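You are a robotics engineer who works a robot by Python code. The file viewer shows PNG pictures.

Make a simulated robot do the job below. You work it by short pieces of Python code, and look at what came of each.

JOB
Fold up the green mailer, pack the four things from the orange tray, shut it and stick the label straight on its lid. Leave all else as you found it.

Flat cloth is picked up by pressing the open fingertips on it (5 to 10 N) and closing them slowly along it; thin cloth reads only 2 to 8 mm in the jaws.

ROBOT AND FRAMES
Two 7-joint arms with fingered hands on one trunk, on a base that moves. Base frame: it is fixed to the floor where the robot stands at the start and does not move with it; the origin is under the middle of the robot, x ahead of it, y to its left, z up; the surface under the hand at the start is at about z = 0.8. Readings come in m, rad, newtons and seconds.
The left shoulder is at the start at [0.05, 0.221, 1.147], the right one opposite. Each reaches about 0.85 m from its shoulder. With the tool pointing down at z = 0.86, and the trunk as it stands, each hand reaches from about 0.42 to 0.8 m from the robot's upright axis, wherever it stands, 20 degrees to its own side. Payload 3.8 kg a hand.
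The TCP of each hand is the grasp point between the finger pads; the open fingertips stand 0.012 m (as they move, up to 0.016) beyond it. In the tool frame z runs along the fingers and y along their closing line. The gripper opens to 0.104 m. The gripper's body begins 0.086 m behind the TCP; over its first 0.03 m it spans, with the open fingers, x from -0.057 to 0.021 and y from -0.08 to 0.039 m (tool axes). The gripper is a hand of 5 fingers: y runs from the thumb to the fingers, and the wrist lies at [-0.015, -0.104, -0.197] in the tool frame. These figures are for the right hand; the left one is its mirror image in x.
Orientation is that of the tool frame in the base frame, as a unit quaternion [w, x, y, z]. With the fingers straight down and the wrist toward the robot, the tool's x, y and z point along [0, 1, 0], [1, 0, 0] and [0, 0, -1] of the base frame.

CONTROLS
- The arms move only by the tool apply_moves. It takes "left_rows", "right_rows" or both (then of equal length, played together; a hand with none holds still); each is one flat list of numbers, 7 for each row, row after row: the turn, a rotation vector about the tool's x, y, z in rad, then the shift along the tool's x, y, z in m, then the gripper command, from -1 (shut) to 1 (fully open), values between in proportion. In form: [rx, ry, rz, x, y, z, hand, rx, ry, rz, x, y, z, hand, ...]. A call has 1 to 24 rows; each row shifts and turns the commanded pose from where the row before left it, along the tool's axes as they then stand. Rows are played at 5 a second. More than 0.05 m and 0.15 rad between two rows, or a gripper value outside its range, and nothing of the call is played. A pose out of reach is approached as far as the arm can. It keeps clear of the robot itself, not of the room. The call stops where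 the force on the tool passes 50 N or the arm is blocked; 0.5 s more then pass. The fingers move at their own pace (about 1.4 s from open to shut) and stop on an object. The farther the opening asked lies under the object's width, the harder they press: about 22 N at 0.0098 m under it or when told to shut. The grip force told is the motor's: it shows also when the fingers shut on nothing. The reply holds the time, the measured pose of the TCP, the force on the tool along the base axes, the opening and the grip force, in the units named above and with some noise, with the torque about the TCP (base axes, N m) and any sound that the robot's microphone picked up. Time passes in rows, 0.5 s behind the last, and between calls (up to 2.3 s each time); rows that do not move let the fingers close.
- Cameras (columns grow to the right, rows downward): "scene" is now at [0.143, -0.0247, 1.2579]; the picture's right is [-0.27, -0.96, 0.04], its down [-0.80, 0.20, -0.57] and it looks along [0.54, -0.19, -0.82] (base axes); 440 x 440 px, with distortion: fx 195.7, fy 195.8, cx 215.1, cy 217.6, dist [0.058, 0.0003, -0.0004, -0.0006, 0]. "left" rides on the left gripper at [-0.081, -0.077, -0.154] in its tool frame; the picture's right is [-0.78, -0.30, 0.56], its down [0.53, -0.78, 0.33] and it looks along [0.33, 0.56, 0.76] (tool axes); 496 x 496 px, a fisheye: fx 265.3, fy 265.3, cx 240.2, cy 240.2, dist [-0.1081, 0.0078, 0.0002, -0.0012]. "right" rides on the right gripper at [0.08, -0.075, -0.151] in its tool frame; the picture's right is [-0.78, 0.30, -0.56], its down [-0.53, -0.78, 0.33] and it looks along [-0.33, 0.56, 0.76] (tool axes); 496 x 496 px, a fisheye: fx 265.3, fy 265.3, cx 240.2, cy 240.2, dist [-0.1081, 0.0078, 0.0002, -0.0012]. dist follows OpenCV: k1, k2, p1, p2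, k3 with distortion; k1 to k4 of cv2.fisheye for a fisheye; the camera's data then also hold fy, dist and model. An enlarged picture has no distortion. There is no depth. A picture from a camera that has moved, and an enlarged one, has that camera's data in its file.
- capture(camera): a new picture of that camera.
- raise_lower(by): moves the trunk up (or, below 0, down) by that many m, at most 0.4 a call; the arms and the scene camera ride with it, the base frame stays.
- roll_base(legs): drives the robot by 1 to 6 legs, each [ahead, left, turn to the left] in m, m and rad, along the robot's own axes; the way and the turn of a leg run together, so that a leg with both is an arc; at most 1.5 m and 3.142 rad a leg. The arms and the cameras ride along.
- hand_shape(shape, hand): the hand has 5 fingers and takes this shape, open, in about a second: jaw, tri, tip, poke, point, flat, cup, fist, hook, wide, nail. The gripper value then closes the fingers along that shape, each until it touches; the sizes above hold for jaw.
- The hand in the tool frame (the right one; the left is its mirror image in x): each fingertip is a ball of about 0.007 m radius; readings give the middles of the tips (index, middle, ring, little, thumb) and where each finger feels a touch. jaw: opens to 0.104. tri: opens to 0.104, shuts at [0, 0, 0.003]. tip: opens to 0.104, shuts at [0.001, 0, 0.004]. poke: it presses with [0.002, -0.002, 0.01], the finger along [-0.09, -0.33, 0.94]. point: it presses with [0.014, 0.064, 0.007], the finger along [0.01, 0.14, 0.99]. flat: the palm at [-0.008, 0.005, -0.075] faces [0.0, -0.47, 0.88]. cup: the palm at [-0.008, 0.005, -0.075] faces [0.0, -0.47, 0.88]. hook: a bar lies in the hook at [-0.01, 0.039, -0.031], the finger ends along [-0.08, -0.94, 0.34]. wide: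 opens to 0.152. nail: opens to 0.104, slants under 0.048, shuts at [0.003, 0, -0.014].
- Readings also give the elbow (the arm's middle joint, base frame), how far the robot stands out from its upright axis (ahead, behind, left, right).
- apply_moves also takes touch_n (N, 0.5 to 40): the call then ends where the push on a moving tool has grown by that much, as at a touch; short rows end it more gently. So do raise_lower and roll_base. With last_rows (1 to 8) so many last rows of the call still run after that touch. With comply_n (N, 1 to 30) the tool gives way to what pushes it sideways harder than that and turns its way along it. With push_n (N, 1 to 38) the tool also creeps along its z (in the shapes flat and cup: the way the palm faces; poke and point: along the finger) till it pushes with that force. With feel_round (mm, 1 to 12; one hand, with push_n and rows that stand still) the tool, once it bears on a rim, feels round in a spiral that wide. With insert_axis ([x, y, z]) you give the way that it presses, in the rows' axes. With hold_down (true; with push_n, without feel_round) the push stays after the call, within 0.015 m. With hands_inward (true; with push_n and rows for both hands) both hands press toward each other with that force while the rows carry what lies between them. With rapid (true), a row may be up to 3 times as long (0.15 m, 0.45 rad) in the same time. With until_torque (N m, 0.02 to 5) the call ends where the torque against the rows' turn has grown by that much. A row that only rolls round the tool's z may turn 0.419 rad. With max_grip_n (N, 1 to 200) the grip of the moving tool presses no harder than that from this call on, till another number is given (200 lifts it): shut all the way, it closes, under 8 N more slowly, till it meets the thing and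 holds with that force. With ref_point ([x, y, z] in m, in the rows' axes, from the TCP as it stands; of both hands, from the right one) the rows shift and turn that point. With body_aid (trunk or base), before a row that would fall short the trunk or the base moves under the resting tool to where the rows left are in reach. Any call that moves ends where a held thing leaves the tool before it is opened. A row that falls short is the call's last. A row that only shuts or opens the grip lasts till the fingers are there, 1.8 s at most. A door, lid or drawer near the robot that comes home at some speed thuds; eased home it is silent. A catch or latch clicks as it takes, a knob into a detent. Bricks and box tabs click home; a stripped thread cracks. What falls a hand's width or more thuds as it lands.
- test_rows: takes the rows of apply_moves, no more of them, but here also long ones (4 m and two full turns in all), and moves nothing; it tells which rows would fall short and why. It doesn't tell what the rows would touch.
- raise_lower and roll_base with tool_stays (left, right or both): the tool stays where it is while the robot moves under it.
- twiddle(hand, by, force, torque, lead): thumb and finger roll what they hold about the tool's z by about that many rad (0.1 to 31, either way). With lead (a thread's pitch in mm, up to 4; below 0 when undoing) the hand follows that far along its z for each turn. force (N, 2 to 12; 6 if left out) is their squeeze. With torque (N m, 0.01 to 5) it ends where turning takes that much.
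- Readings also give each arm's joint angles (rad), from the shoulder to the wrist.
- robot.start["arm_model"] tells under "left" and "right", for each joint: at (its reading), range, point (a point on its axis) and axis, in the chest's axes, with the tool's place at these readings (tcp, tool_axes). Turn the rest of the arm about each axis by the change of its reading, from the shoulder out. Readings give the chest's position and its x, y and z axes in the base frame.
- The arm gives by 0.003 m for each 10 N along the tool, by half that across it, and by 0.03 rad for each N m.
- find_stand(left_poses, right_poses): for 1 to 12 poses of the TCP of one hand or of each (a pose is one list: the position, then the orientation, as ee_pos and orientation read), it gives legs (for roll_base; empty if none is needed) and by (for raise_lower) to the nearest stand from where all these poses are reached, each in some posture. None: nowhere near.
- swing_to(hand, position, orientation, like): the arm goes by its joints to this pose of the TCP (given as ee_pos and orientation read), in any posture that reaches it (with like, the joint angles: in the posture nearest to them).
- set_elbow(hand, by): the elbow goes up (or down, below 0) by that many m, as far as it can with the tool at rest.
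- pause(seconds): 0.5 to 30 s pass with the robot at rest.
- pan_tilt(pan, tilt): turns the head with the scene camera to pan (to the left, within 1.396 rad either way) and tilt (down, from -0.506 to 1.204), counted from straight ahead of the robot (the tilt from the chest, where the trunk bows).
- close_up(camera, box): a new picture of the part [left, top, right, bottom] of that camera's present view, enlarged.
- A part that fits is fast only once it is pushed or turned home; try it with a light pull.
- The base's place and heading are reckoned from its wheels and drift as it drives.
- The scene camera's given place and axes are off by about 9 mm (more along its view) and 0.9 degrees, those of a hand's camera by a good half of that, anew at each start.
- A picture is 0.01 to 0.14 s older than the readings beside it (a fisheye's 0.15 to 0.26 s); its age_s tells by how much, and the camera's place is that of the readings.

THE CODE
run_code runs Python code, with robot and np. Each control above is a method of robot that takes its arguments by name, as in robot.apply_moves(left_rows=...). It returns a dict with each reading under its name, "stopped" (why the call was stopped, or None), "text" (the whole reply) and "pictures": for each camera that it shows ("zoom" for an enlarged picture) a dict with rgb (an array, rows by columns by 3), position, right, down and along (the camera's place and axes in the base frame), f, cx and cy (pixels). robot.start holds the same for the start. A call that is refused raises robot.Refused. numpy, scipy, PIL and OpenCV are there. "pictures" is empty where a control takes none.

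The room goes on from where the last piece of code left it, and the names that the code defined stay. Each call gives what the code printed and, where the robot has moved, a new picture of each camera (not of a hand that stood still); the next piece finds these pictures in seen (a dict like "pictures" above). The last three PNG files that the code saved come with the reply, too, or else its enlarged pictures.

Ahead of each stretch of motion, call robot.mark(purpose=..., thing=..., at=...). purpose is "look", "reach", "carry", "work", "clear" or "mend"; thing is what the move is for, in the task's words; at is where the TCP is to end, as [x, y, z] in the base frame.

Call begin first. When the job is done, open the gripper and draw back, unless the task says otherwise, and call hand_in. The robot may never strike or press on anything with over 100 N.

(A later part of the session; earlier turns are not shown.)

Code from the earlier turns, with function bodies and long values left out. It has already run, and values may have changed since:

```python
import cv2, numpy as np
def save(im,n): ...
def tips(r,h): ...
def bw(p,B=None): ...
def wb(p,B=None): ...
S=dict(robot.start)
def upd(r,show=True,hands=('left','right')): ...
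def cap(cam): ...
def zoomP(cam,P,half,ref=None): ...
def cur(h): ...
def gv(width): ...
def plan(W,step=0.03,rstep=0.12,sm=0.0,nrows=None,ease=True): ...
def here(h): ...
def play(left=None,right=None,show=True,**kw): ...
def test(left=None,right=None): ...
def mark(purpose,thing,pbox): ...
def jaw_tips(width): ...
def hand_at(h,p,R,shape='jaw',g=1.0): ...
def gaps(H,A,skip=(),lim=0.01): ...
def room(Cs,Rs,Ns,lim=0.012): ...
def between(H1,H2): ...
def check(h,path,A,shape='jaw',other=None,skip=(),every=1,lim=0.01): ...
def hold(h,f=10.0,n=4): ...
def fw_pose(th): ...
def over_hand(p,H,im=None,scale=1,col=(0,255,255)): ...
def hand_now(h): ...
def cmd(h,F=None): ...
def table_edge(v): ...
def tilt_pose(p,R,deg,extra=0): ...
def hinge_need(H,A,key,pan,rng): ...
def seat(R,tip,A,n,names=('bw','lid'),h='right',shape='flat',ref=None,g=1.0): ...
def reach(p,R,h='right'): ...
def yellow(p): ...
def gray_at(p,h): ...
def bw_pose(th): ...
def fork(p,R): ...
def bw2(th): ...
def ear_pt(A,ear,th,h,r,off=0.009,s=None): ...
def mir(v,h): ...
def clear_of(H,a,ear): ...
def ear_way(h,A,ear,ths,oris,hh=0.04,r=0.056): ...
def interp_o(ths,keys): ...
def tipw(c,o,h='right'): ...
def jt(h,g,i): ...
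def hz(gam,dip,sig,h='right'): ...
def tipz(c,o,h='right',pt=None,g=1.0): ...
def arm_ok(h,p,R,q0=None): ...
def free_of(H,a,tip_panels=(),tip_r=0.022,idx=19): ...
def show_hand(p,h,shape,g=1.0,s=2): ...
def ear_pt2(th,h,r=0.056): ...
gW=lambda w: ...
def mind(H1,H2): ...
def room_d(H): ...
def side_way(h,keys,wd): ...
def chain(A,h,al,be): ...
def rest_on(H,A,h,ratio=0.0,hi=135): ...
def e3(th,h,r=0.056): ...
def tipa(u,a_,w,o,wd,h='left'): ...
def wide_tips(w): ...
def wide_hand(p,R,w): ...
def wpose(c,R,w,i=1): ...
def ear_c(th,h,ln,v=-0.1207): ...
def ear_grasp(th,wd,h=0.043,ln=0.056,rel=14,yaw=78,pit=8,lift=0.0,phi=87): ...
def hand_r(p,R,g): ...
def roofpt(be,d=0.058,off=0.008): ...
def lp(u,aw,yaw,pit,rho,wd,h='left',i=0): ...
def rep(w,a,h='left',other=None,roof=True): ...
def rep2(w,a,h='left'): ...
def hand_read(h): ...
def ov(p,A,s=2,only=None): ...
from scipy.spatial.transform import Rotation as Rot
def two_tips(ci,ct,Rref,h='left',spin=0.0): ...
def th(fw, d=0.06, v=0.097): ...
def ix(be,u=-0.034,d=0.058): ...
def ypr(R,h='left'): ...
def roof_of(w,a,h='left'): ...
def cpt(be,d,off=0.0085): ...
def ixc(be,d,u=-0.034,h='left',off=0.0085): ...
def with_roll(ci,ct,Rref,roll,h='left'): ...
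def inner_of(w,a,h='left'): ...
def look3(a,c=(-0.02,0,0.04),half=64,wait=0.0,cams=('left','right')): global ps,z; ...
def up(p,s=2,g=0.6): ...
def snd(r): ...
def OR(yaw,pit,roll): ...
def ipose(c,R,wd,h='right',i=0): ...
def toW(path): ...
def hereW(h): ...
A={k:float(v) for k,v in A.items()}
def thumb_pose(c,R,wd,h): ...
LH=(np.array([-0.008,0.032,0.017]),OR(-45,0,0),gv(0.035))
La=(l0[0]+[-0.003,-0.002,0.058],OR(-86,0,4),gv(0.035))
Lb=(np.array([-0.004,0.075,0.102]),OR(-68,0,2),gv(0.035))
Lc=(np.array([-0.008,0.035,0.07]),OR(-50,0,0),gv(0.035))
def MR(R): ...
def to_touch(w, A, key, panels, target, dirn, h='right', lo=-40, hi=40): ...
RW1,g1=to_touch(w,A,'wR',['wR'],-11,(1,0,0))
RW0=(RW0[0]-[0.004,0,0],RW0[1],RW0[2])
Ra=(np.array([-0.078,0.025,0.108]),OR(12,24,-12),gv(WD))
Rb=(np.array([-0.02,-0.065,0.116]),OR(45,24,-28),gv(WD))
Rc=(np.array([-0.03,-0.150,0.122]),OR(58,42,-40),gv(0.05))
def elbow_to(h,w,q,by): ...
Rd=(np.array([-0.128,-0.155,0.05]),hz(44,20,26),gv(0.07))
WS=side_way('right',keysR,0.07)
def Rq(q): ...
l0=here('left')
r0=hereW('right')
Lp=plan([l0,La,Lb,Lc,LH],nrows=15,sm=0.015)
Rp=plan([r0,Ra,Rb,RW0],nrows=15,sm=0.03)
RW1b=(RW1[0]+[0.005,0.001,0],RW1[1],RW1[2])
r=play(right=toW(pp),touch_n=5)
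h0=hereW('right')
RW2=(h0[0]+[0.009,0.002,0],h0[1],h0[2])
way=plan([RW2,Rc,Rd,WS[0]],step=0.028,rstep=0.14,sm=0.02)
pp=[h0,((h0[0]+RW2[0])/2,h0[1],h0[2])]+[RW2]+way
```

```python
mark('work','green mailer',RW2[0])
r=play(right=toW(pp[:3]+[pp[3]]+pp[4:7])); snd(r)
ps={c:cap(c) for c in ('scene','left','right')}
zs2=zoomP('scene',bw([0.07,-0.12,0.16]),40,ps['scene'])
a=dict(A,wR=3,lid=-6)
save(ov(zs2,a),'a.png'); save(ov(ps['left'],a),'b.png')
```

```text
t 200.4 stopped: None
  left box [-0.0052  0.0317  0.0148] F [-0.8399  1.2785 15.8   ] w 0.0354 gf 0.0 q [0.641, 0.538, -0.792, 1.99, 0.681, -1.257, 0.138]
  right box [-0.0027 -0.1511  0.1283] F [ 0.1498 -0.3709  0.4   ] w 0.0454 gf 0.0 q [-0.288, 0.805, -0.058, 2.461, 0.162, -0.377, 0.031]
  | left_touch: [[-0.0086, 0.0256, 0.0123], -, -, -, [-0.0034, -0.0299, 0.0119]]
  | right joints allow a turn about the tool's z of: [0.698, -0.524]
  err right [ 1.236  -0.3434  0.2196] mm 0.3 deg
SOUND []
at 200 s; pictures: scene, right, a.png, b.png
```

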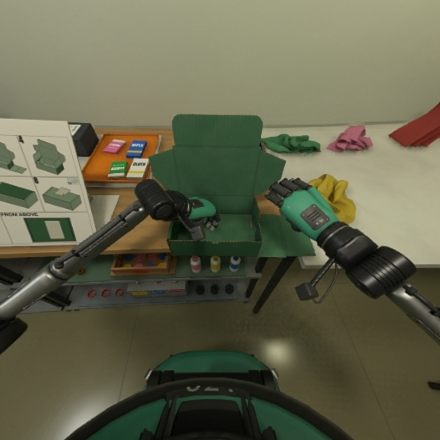

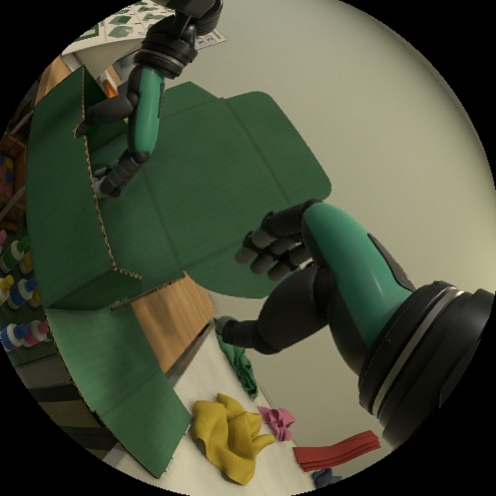

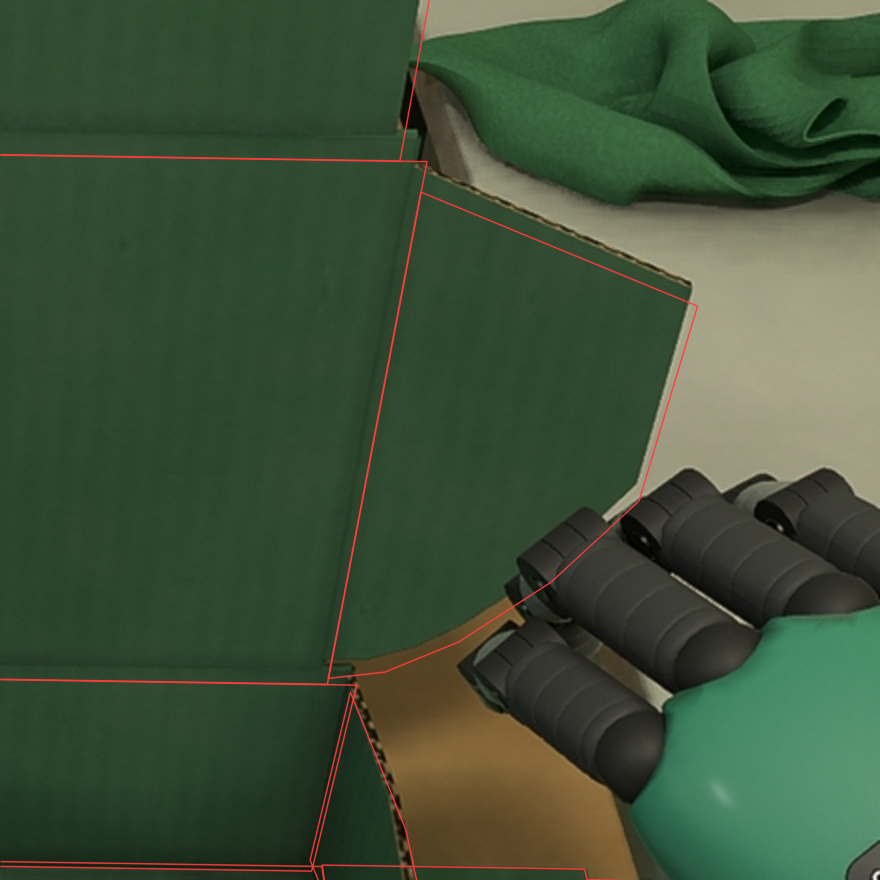

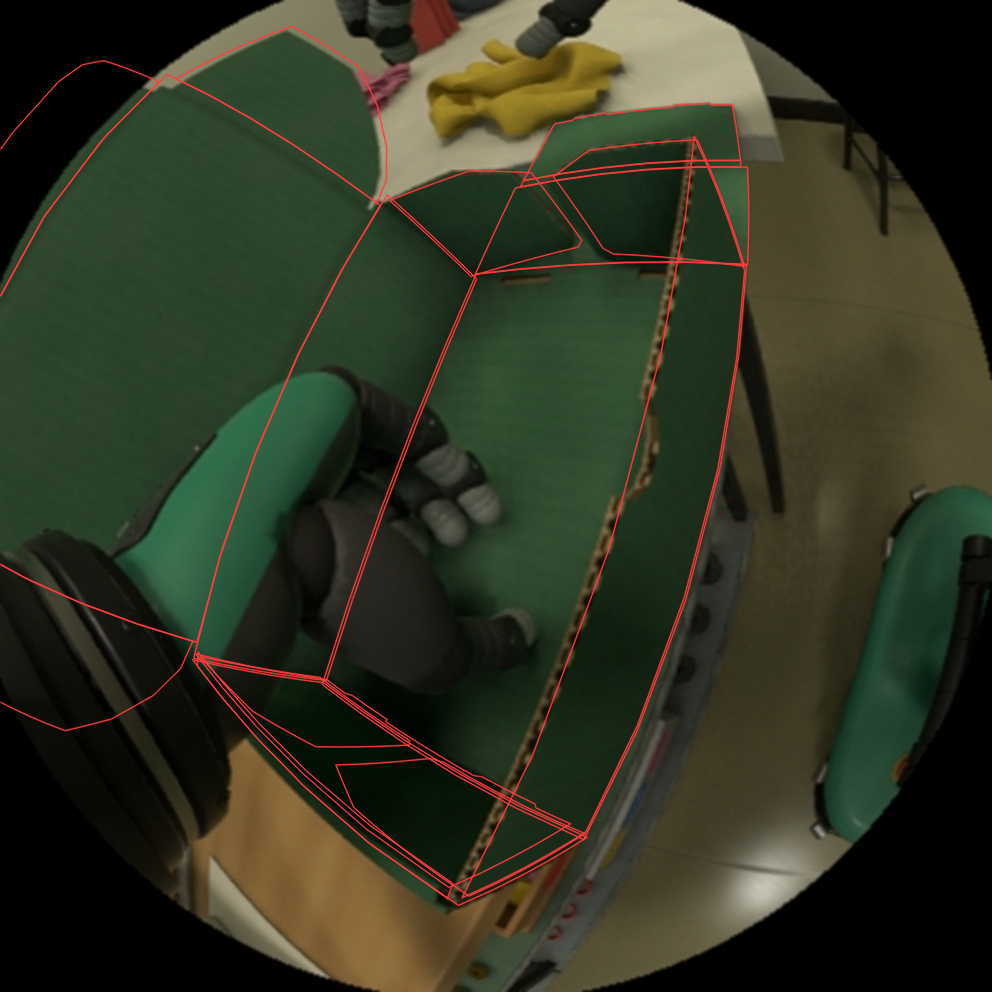

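```python
A.update(bw=87,lid=-5,wR=4)
pp2=[(cur('right')[0],cur('right')[1],pp[6][2])]+pp[7:]
mark('reach','green mailer',WS[0][0])
r=play(right=toW(pp2)); snd(r)
print(np.array([wb(t) for t in tips(S,'right')]).round(4))
look3(A,c=(-0.05,-0.14,0.0),half=50,wait=0.5)
```

```text
t 204.1 stopped: None
  left box [-0.0048  0.0316  0.015 ] F [ 0.5884  1.7475 16.2   ] w 0.0344 gf 0.1 q [0.646, 0.536, -0.791, 1.991, 0.679, -1.264, 0.141]
  right box [-0.1289 -0.1381 -0.0284] F [0.0535 0.6687 0.    ] w 0.0676 gf 0.0 q [-0.75, 0.208, -0.241, 2.039, 0.737, 0.522, 0.686]
  | left_touch: [[-0.0102, 0.0261, 0.0122], -, -, -, [-0.004, -0.0289, 0.0127]]
  | right joints allow a turn about the tool's z of: [0.349, 0.0]
  err right [-0.7229  0.9597 -0.4588] mm 0.3 deg
SOUND []
[[-0.1002 -0.1681 -0.0175]
 [-0.1014 -0.172  -0.0353]
 [-0.1037 -0.1764 -0.0512]
 [-0.1154 -0.188  -0.0628]
 [-0.1509 -0.1032 -0.0327]]
t 204.6 stopped: None
  left box [-0.0049  0.0315  0.015 ] F [ 1.275   1.9169 15.9   ] w 0.0344 gf 0.0 q [0.646, 0.536, -0.792, 1.991, 0.679, -1.264, 0.141]
  right box [-0.129  -0.1383 -0.0283] F [-0.337   0.8345 -0.1   ] w 0.0676 gf 0.1 q [-0.752, 0.208, -0.239, 2.04, 0.737, 0.518, 0.684]
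  | left_mean force: [0.85, 1.3, 15.52]
  | left_touch: [[-0.01, 0.0261, 0.0119], -, -, -, [-0.0043, -0.0285, 0.0121]]
  | right_mean force: [0.49, 0.45, 0.41]
at 205 s; pictures: scene, right, a.png, b.png, c.png
```

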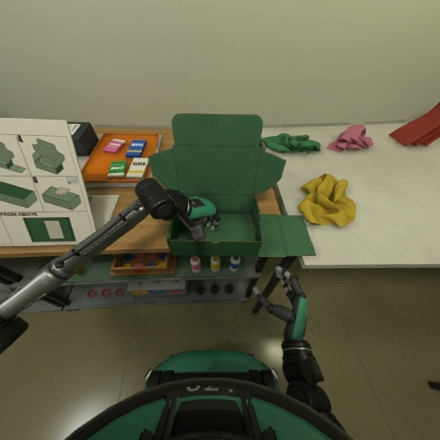

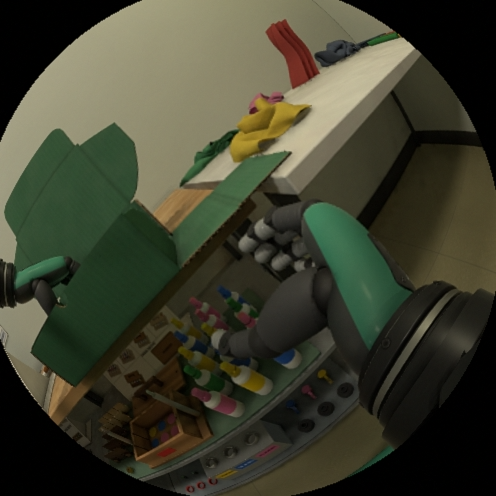

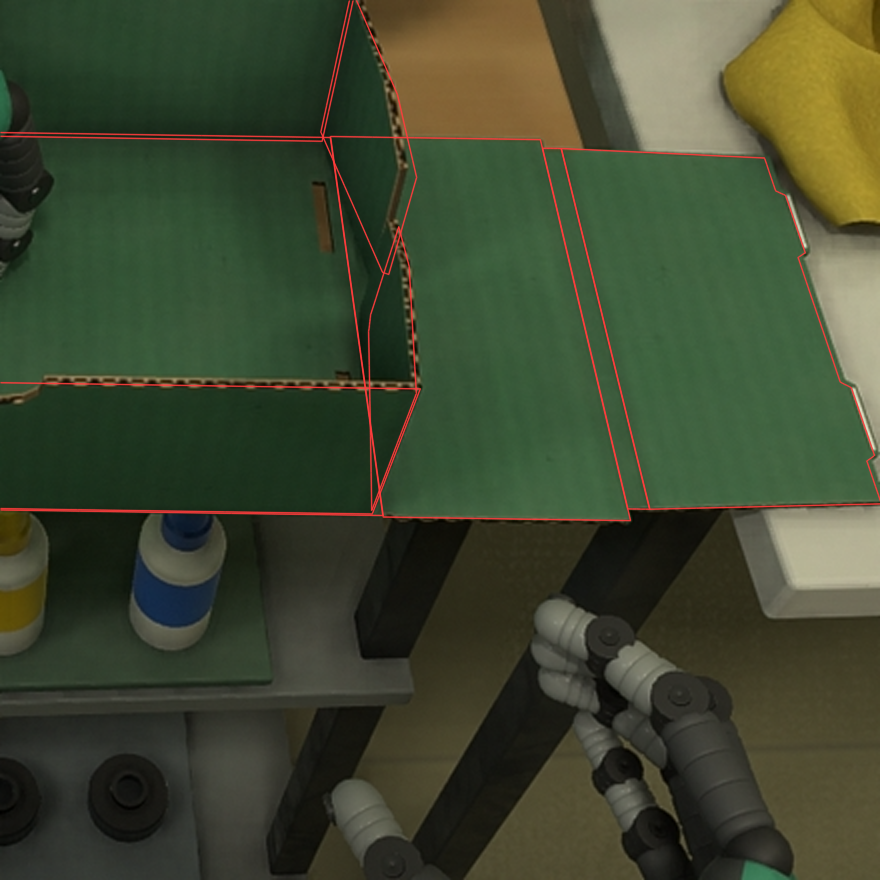

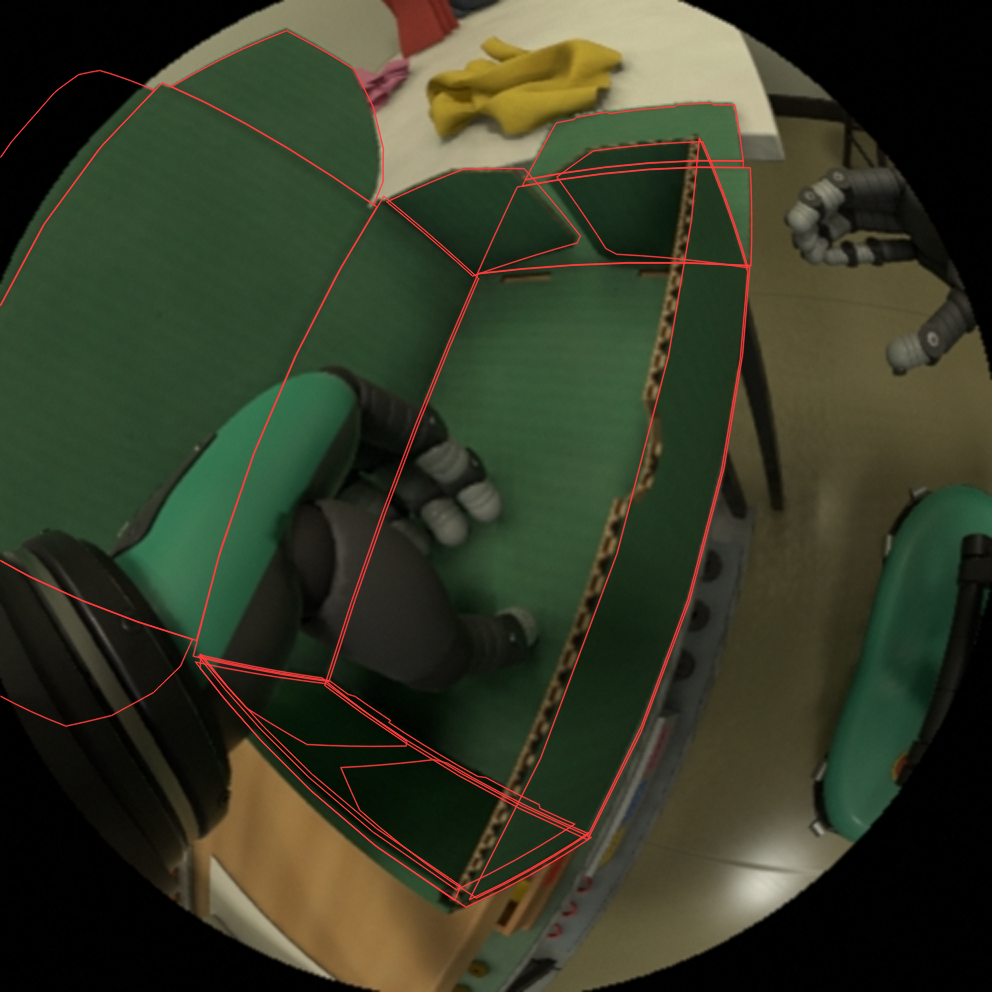

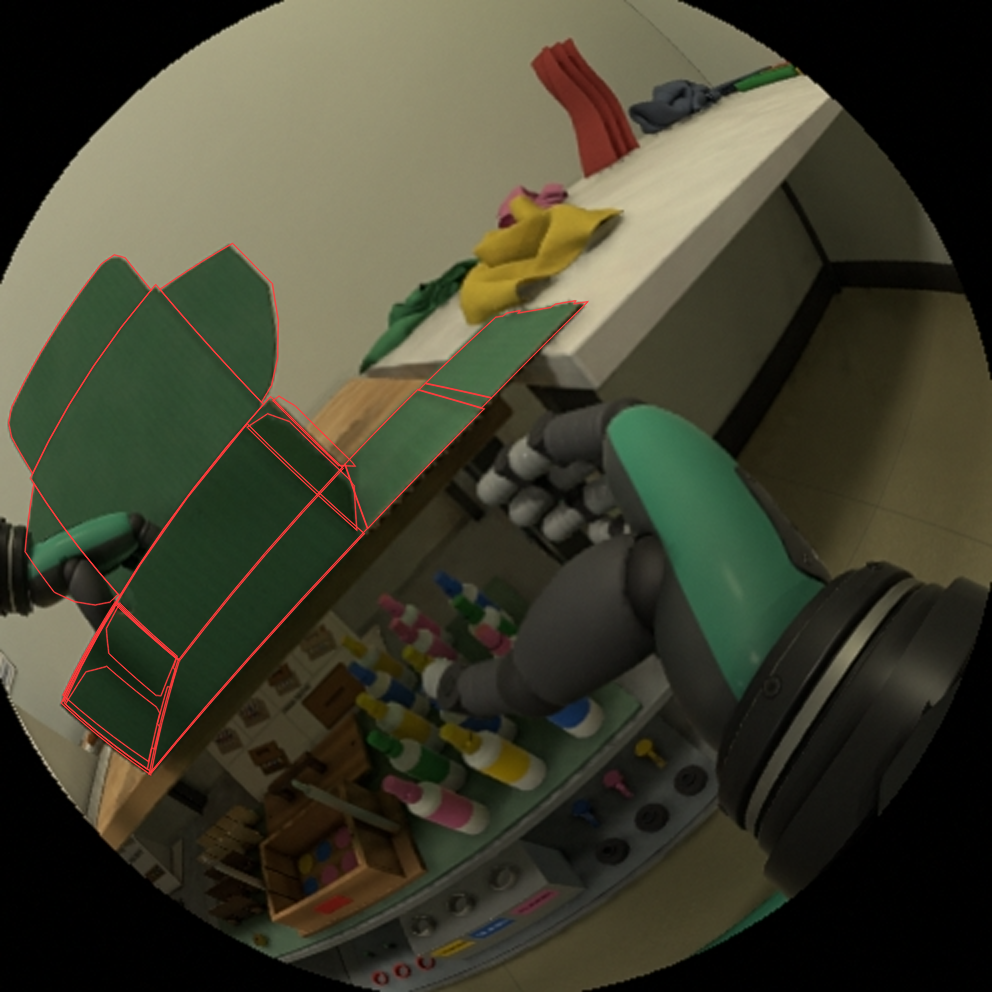

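```python
h0=(cur('right')[0],cur('right')[1],gv(0.07))
pp=plan([h0]+WS[1:6],nrows=20,sm=0.004)
test(right=toW(pp))
mark('work','green mailer',pp[-1][0])
r=play(right=toW(pp),touch_n=12); snd(r)
print(np.array([wb(t) for t in tips(S,'right')]).round(4))
look3(dict(A,oR=78),c=(-0.02,-0.09,0.05),half=56,wait=0.5)
```

```text
TEST 20 rows: every row is in reach
right fingertips at the last pose, as now bent (base frame): [[0.294, -0.277, 0.899], [0.304, -0.291, 0.892], [0.313, -0.305, 0.889], [0.312, -0.325, 0.89], [0.252, -0.285, 0.826]]
t 211.9 stopped: None
  left box [-0.006   0.0312  0.0152] F [-1.307   2.1683 16.    ] w 0.0357 gf 2.0 q [0.642, 0.538, -0.792, 1.991, 0.679, -1.26, 0.141]
  right box [-0.063  -0.1657  0.0633] F [ 1.25 -1.76 -0.7 ] w 0.0679 gf 0.1 q [-0.178, 1.189, -0.391, 1.895, 0.29, 0.806, 0.904]
  | left_touch: [[-0.0102, 0.0236, 0.0115], [0.0061, 0.0202, 0.0105], -, -, [-0.0027, -0.0284, 0.0109]]
  | right_touch: [[0.0106, 0.0461, 0.0115], -, -, -, -]
  | right joints allow a turn about the tool's z of: [3.491, -4.363]
  err right [ 0.5592 -0.5509  1.2412] mm 0.3 deg
SOUND []
[[-0.0467 -0.1508  0.0997]
 [-0.0322 -0.1588  0.0942]
 [-0.0192 -0.1683  0.0897]
 [-0.0119 -0.1869  0.0916]
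 [-0.0826 -0.1723  0.0257]]
t 212.4 stopped: None
  left box [-0.006   0.0312  0.0152] F [-0.5991  1.4836 15.5   ] w 0.0357 gf 1.8 q [0.642, 0.538, -0.792, 1.991, 0.679, -1.26, 0.141]
  right box [-0.063  -0.1654  0.0634] F [ 0.3941 -1.2429 -0.5   ] w 0.0679 gf 0.0 q [-0.178, 1.189, -0.391, 1.897, 0.29, 0.805, 0.904]
  | left_mean force: [-0.41, 2.02, 15.24]
  | left_touch: [[-0.0098, 0.024, 0.0108], [0.0077, 0.0202, 0.0106], -, -, [-0.0031, -0.0284, 0.011]]
  | right_mean force: [0.13, -1.1, -0.34]
  | right_touch: [[0.0105, 0.0449, 0.0106], -, -, -, -]
at 212 s; pictures: scene, right, a.png, b.png, c.png
```

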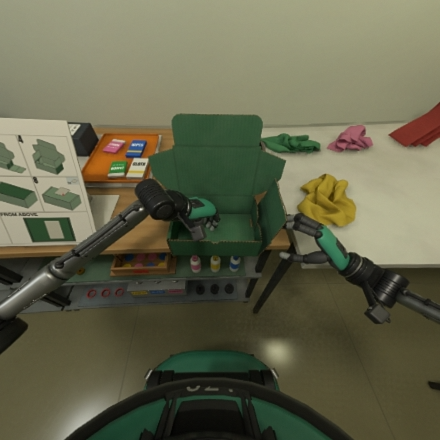

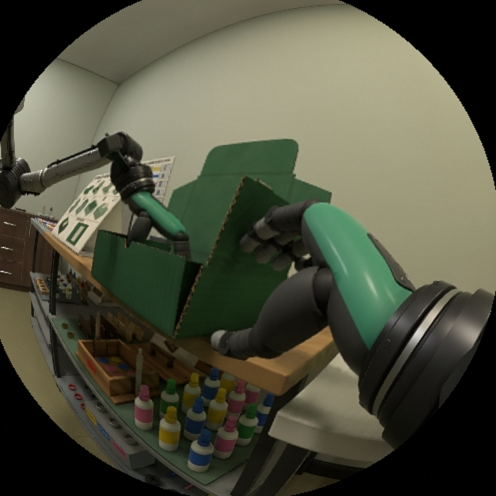

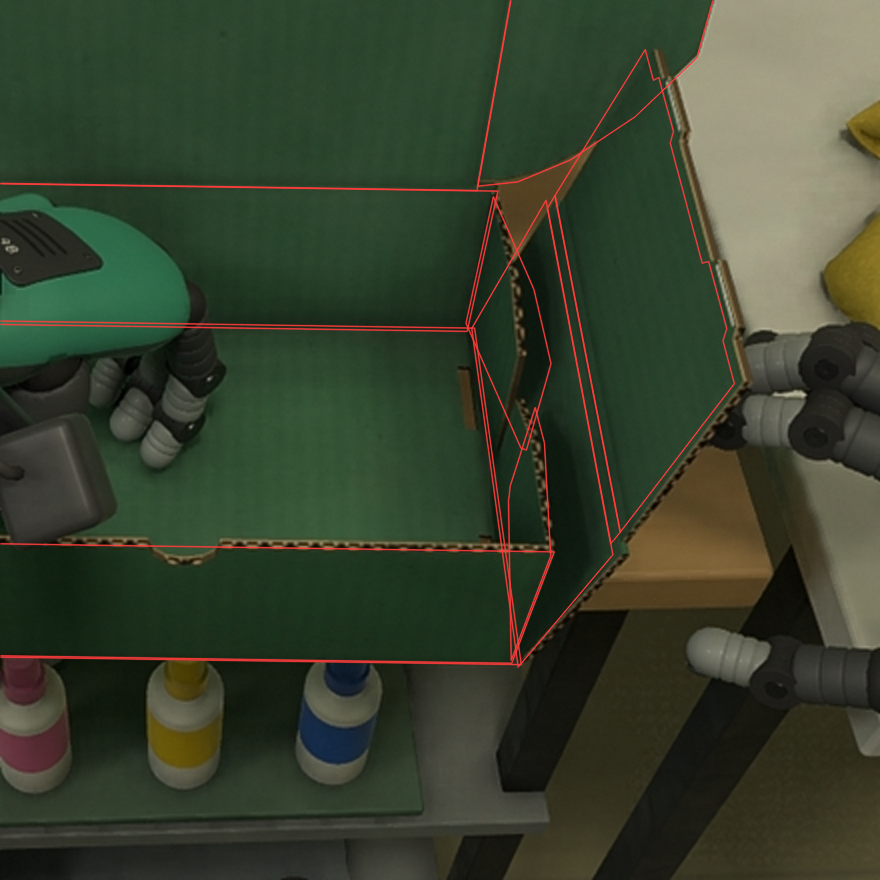

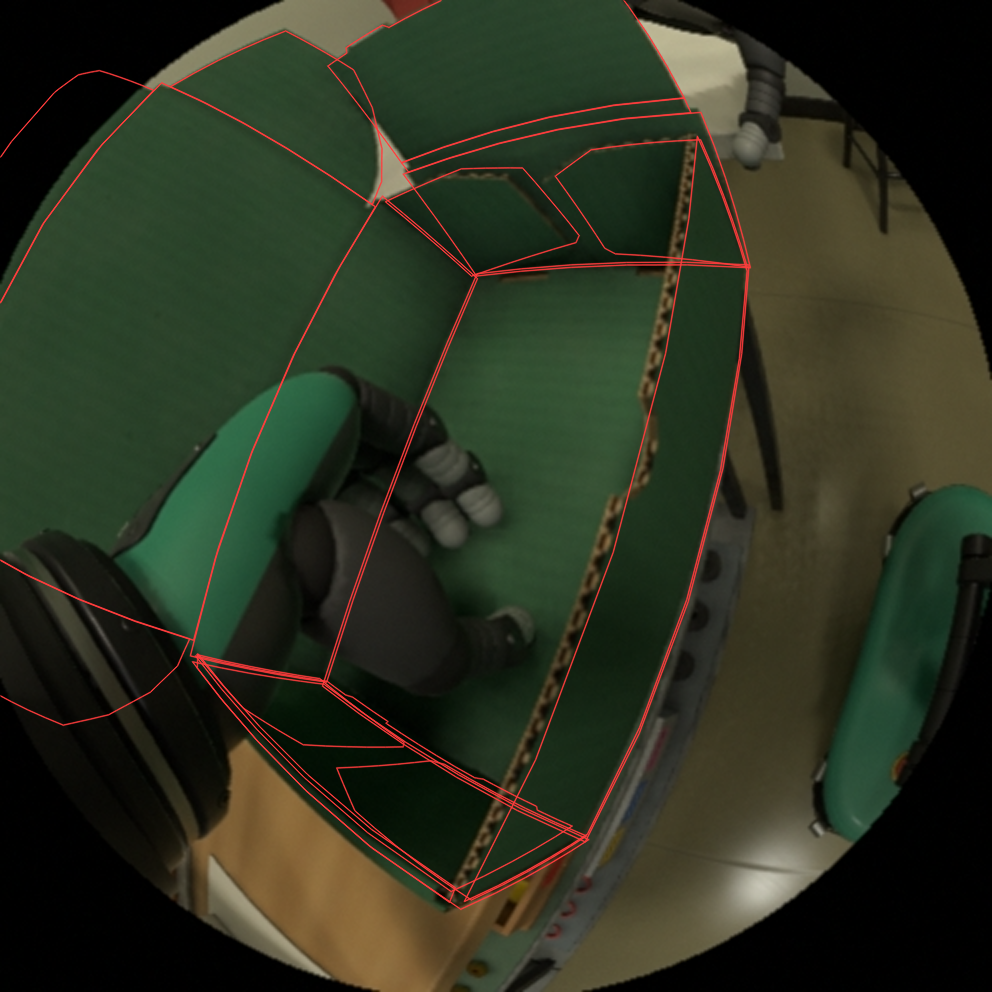

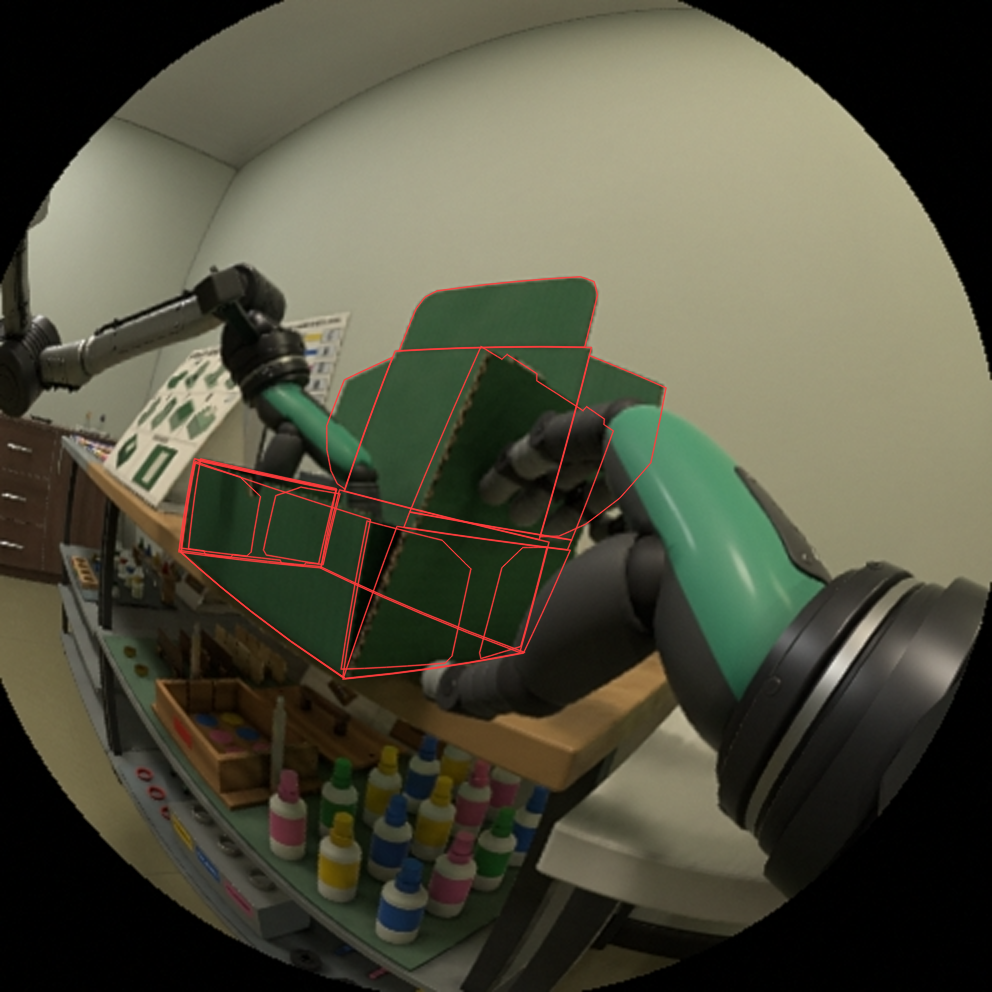

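```python
A.update(oR=76,ebR=89,efR=89)
HL=hand_read('left')
def ixR(be,d=0.058,u=-0.012):
    a_,w=roofpt(be,d); return (u,-(0.1165-a_),w)
h0=(cur('right')[0],cur('right')[1],gv(0.07))
W=[h0,WS[6],WS[7]]; Rr=WS[7][1]; print(ypr(WS[7][1]),(WS[7][0]+np.array(jaw_tips(0.07))@Rr.T)[[0,4]].round(3))
for ci,ct,ro in ((ixR(58,0.056,-0.015),(-0.016,-0.131,0.046),-13),(ixR(79,0.054,-0.013),(-0.010,-0.129,0.044),-12)):
    w=with_roll(ci,ct,Rr,ro,'right'); Rr=w[1]; W.append(w)
    print(round((w[2]+1)*0.052,3),ypr(w[1]),end=' '); rep2(w,dict(A,oR=90,sR=70),'right')
n1=len(W)
for be,d,tw,ro in ((92,0.049,0.044,-11),(110,0.047,0.042,-10),(130,0.046,0.040,-9),(150,0.045,0.038,-8),(165,0.046,0.034,-7),(180,0.047,0.031,-6)):
    w=with_roll(ixc(be,d,-0.011,'right'),(-0.006,-0.127 if be<160 else -0.1258,tw),Rr,ro,'right'); Rr=w[1]; W.append(w)
    a=dict(A,oR=90,sR=90,iR=be-90,efR=90,ebR=90)
    H=hand_at('right',w[0],w[1],'jaw',w[2])
    print(be,round((w[2]+1)*0.052,3),ypr(w[1]),w[0].round(3),inner_of(w,a,'right')[::2],gaps(H,a,skip=('iR',),lim=0.02),room(*H,lim=0.02),between(H,HL))
pp=plan(W[:n1],step=0.009,rstep=0.08)
print(len(pp),[round(float(w[2]+1)*0.052,3) for w in pp]); check('right',pp,dict(A,oR=90,sR=0),skip=('oR','sR','iR'),other=HL,every=2)
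test(right=toW(pp));
```

```text
(np.float64(81.0), np.float64(53.0), np.float64(-0.0)) [[-0.018 -0.081  0.11 ]
 [-0.02  -0.133  0.043]]
0.072 (np.float64(83.4), np.float64(49.9), np.float64(-12.1)) [-0.013 -0.104  0.081] idx [-0.015 -0.073  0.111] thumb [-0.016 -0.131  0.046] roof 63.0 index ['efR:thumb 8.5', 'oR:thumb 6.5'] [] 0.422
0.066 (np.float64(87.6), np.float64(39.0), np.float64(-11.7)) [-0.009 -0.099  0.072] idx [-0.013 -0.065  0.093] thumb [-0.01  -0.129  0.044] roof 83.0 index ['efR:thumb 6.3', 'oR:thumb 4.5'] [] 0.422
92 0.062 (np.float64(89.4), np.float64(31.8), np.float64(-11.2)) [-0.006 -0.095  0.067] (np.float64(5.0), np.str_('index')) ['efR:thumb 5.4', 'ebR:thumb 11.9', 'oR:thumb 2.4'] [] middle-index 47
110 0.054 (np.float64(89.3), np.float64(23.6), np.float64(-9.9)) [-0.006 -0.096  0.058] (np.float64(23.0), np.str_('index')) ['efR:thumb 5.3', 'ebR:thumb 11.8', 'oR:thumb 2.3'] [] middle-index 41
130 0.044 (np.float64(89.2), np.float64(14.4), np.float64(-8.7)) [-0.006 -0.098  0.05 ] (np.float64(42.0), np.str_('middle')) ['efR:thumb 5.5', 'ebR:thumb 11.8', 'oR:thumb 2.5'] [] middle-index 40
150 0.032 (np.float64(89.0), np.float64(6.2), np.float64(-7.7)) [-0.006 -0.103  0.043] (np.float64(63.0), np.str_('middle')) ['efR:thumb 5.5', 'ebR:thumb 11.7', 'oR:thumb 2.5', 'sR:thumb 18.4'] [] middle-index 40
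165 0.021 (np.float64(88.6), np.float64(2.3), np.float64(-6.3)) [-0.006 -0.107  0.038] (np.float64(78.0), np.str_('middle')) ['efR:thumb 4.2', 'ebR:thumb 10.7', 'oR:thumb 1.2', 'sR:thumb 16.3'] [] middle-index 43
180 0.009 (np.float64(87.9), np.float64(-1.1), np.float64(-5.1)) [-0.006 -0.113  0.034] (np.float64(93.0), np.str_('middle')) ['base:index 17.4', 'efR:index 3.4', 'ebR:middle 1.4', 'oR:thumb 1.2', 'sR:thumb 15.0'] ['bench:index 19.4'] middle-index 49
17 [0.07, 0.07, 0.07, 0.07, 0.07, 0.07, 0.07, 0.07, 0.07, 0.07, 0.07, 0.071, 0.072, 0.072, 0.07, 0.067, 0.066]
0 [-0.063 -0.165  0.063] [] [] index-index 145 [-0.18  1.19 -0.39  1.9   0.29  0.8   0.91] 
2 [-0.055 -0.159  0.068] [] [] index-index 136 [-0.04  1.19 -0.47  1.85  0.17  0.83  0.98] 
4 [-0.044 -0.151  0.075] [] [] index-palm 124 [ 0.15  1.17 -0.56  1.8   0.    0.88  1.08] 
6 [-0.033 -0.143  0.082] [] [] index-palm 112 [ 0.32  1.13 -0.64  1.73 -0.16  0.95  1.17] 
8 [-0.025 -0.128  0.081] [] [] index-palm 95 [ 0.42  1.09 -0.69  1.71 -0.27  0.95  1.23] 
10 [-0.018 -0.113  0.079] [] [] index-palm 77 [ 0.5   1.05 -0.75  1.7  -0.35  0.94  1.28] 
12 [-0.014 -0.106  0.08 ] ['efR:thumb 9.1'] [] index-palm 67 [ 0.46  1.08 -0.72  1.79 -0.37  0.8   1.21] 
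14 [-0.012 -0.102  0.077] ['efR:thumb 7.9'] [] index-palm 60 [ 0.52  1.12 -0.77  1.85 -0.48  0.72  1.27] 
16 [-0.009 -0.099  0.072] ['efR:thumb 6.3'] [] index-index 54 [ 0.65  1.12 -0.87  1.85 -0.63  0.72  1.41] 
TEST 16 rows: every row is in reach
right fingertips at the last pose, as now bent (base frame): [[0.357, -0.209, 0.893], [0.372, -0.218, 0.896], [0.385, -0.227, 0.902], [0.391, -0.241, 0.915], [0.335, -0.273, 0.841]]
at 212 s; pictures: scene
```

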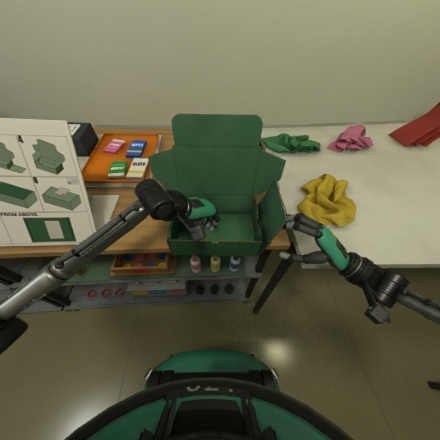

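```python
pp=[(w[0],w[1],gv(0.07)) for w in pp]
mark('work','green mailer',pp[-1][0])
r=play(right=toW(pp),touch_n=12); snd(r)
print(np.array([wb(t) for t in tips(S,'right')]).round(4))
look3(dict(A,oR=90,sR=82),c=(-0.02,-0.07,0.05),half=50,wait=0.5)
```

```text
t 217.1 stopped: None
  left box [-0.0061  0.0312  0.0152] F [-0.9326  1.2411 15.1   ] w 0.0357 gf 2.1 q [0.642, 0.538, -0.792, 1.991, 0.677, -1.26, 0.141]
  right box [-0.0105 -0.0978  0.0726] F [-0.9433 -1.1359  1.8   ] w 0.0674 gf 0.0 q [0.651, 1.119, -0.864, 1.85, -0.63, 0.73, 1.412]
  | left_touch: [[-0.011, 0.0242, 0.0111], [0.006, 0.0216, 0.011], -, -, [-0.0029, -0.028, 0.0112]]
  | right_touch: [[0.0068, 0.0384, 0.0095], -, -, -, -]
  | right joints allow a turn about the tool's z of: [3.491, -4.363]
  err right [-1.3137  0.7684  1.0506] mm 0.6 deg
SOUND []
[[-0.0151 -0.062   0.0938]
 [ 0.0019 -0.0644  0.0987]
 [ 0.0176 -0.0679  0.1032]
 [ 0.0281 -0.078   0.1171]
 [-0.0105 -0.1291  0.0431]]
t 217.6 stopped: None
  left box [-0.0061  0.0312  0.0152] F [-1.5995  0.7561 15.2   ] w 0.0357 gf 1.2 q [0.642, 0.538, -0.792, 1.991, 0.677, -1.26, 0.141]
  right box [-0.0105 -0.0979  0.0728] F [ 0.2265 -1.0949  1.9   ] w 0.0674 gf 0.0 q [0.649, 1.119, -0.864, 1.85, -0.63, 0.728, 1.412]
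  | left_mean force: [-0.52, 1.98, 15.36]
  | left_touch: [[-0.0101, 0.0246, 0.0107], [0.0073, 0.0212, 0.0107], -, -, [-0.0031, -0.0281, 0.0108]]
  | right_mean force: [-0.77, -0.9, 1.75]
  | right_touch: [[0.007, 0.0397, 0.0083], -, -, -, -]
at 218 s; pictures: scene, right, a.png, b.png, c.png
```

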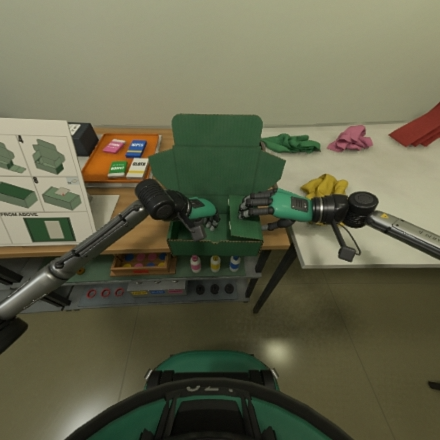

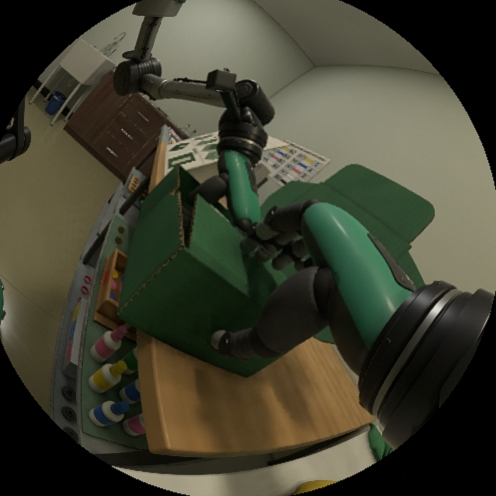

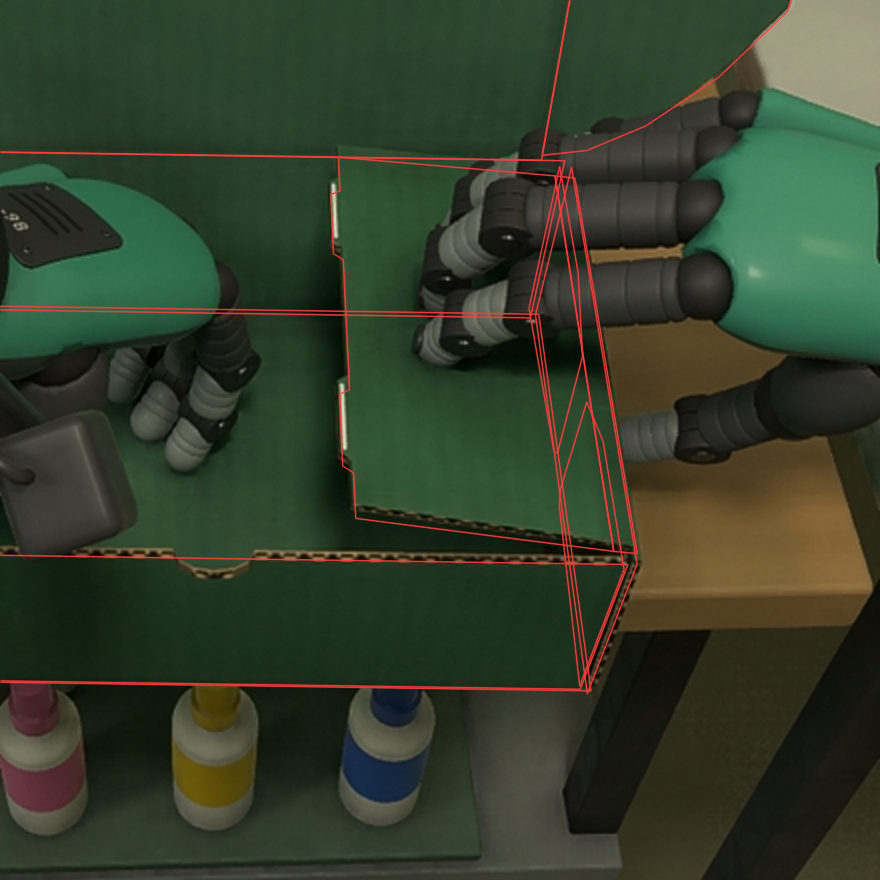

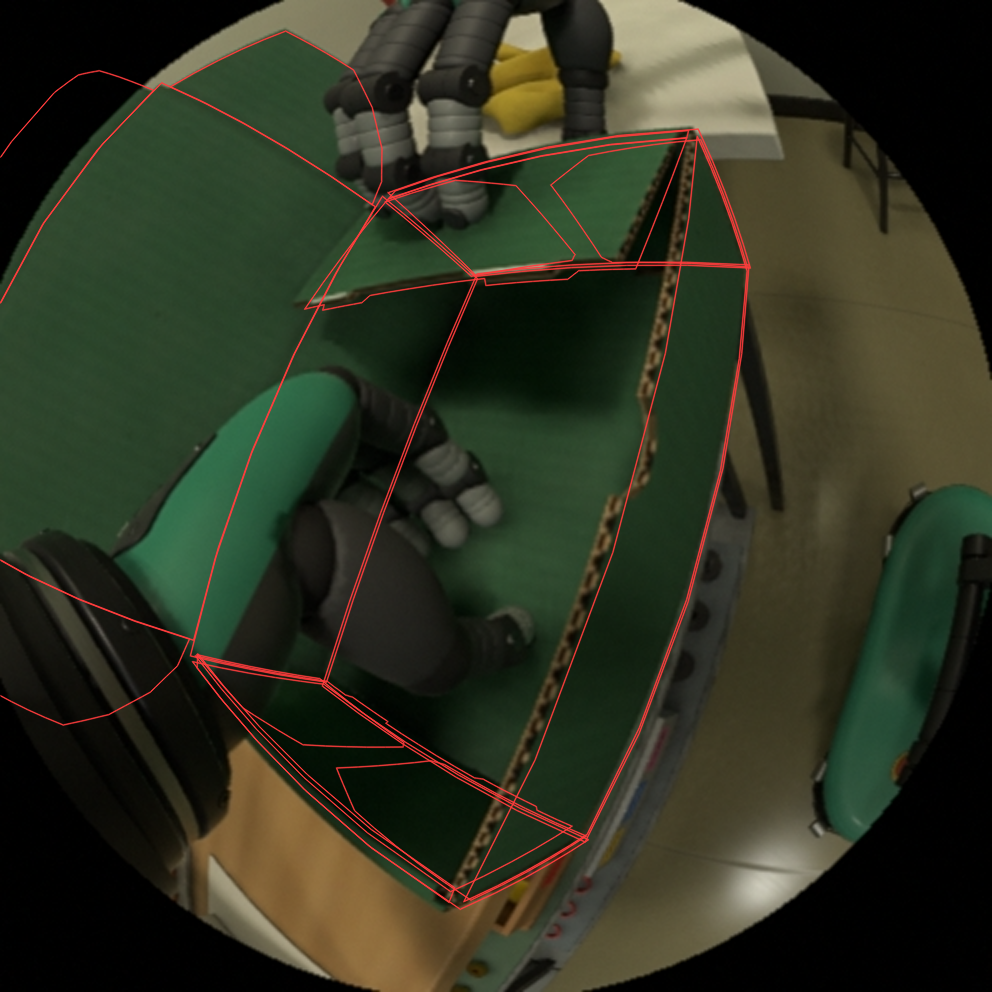

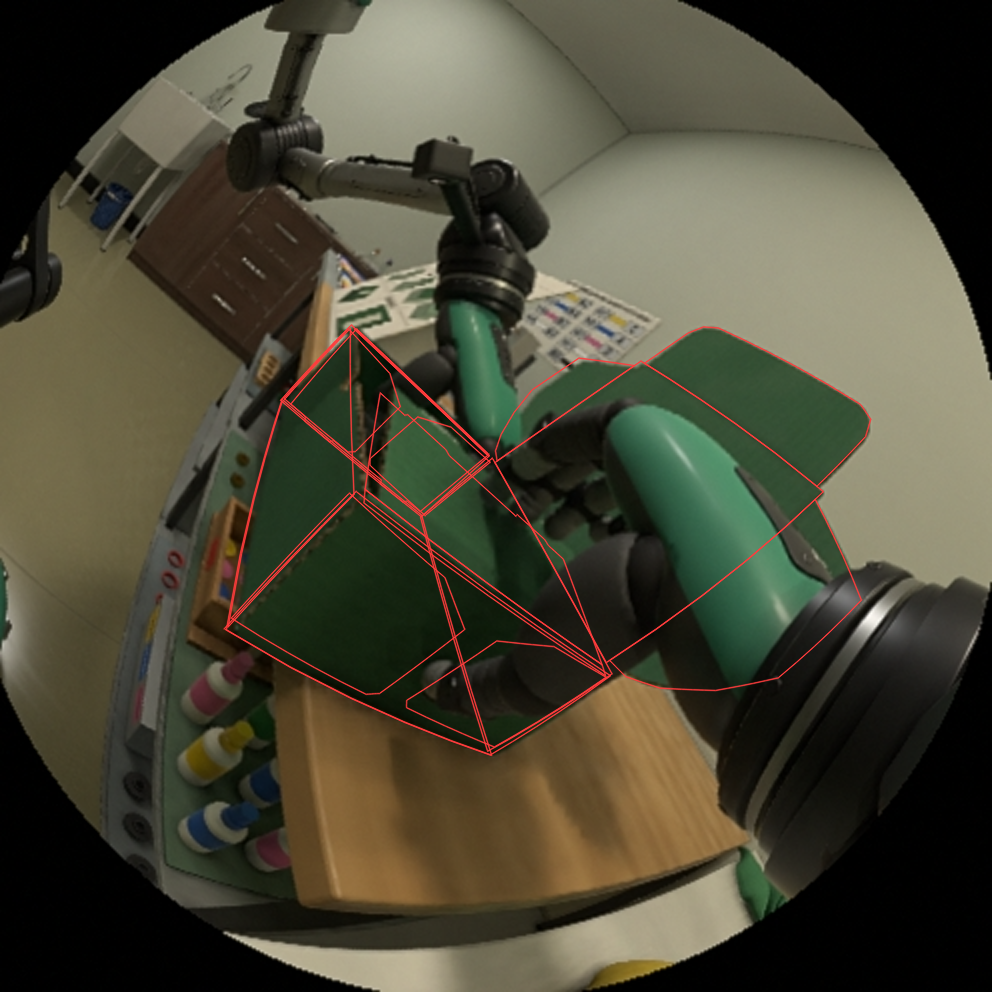

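```python
h0=(cur('right')[0],cur('right')[1],gv(0.068))
Wc=[h0]+[(w[0]+[0,-0.001,0],w[1],w[2]) for w in W[n1:]]
pp=plan(Wc,nrows=17)
pp=pp+[(pp[-1][0]+[0,-0.0005,0],pp[-1][1],-1.0)]
print([round(float(w[2]+1)*0.052,3) for w in pp]); test(right=toW(pp))
mark('work','green mailer',pp[-1][0])
r=play(right=toW(pp),touch_n=14,max_grip_n=200); snd(r)
print(np.array([wb(t) for t in tips(S,'right')]).round(4))
look3(dict(A,oR=90,sR=75,iR=105),c=(-0.02,-0.07,0.05),half=50,wait=0.5)
```

```text
[0.068, 0.067, 0.065, 0.063, 0.06, 0.058, 0.056, 0.053, 0.05, 0.048, 0.045, 0.041, 0.038, 0.034, 0.028, 0.022, 0.014, 0.009, 0.0]
TEST 18 rows: every row is in reach
right fingertips at the last pose, as now bent (base frame): [[0.357, -0.221, 0.826], [0.373, -0.227, 0.828], [0.389, -0.233, 0.832], [0.401, -0.237, 0.847], [0.328, -0.3, 0.829]]
t 221.5 stopped: stopped in row 17 (right hand): the held thing left the tool; the commanded pose is now the measured one
  left box [-0.0062  0.0314  0.0152] F [-0.3406  1.9115 15.6   ] w 0.0356 gf 2.0 q [0.642, 0.538, -0.792, 1.991, 0.677, -1.26, 0.141]
  right box [-0.005  -0.1088  0.035 ] F [0.1052 1.8759 1.5   ] w 0.0258 gf 12.2 q [1.155, 1.005, -1.244, 1.885, -1.477, 0.96, 2.279]
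  | left_touch: [[-0.0098, 0.0243, 0.0102], [0.0068, 0.021, 0.0103], -, -, [-0.0027, -0.0285, 0.0109]]
  | right_touch: [[0.006, 0.016, 0.0056], [-0.0108, 0.0154, 0.0054], [-0.0279, 0.0154, 0.0021], -, [0.0007, -0.0082, 0.0016]]
  | right joints allow a turn about the tool's z of: [0.524, -5.585]
  | stopped in row 17 (right hand): the held thing left the tool; the commanded pose is now the measured one
  err right [0.7569 5.7431 1.3484] mm 2.7 deg
SOUND []
[[-0.0103 -0.0879  0.0319]
 [ 0.006  -0.0891  0.0326]
 [ 0.0236 -0.0899  0.0382]
 [ 0.0369 -0.0909  0.0512]
 [-0.0067 -0.123   0.0342]]
t 222.0 stopped: None
  left box [-0.0062  0.0314  0.0152] F [-1.8063  1.5353 15.    ] w 0.0356 gf 1.8 q [0.642, 0.538, -0.792, 1.991, 0.677, -1.26, 0.141]
  right box [-0.0049 -0.1087  0.035 ] F [-1.0645  1.8349  1.6   ] w 0.0237 gf 15.8 q [1.155, 1.005, -1.244, 1.885, -1.475, 0.96, 2.278]
  | left_mean force: [-0.5, 1.46, 15.33]
  | left_touch: [[-0.0099, 0.0247, 0.0114], [0.0076, 0.022, 0.0115], -, -, [-0.0028, -0.0278, 0.0104]]
  | right_mean force: [0.24, 1.91, 1.38]
  | right_touch: [[0.0058, 0.0149, 0.0044], [-0.0112, 0.015, 0.0055], [-0.0277, 0.0141, 0.0009], -, [0.001, -0.0079, 0.0018]]
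at 222 s; pictures: scene, right, a.png, b.png, c.png
```

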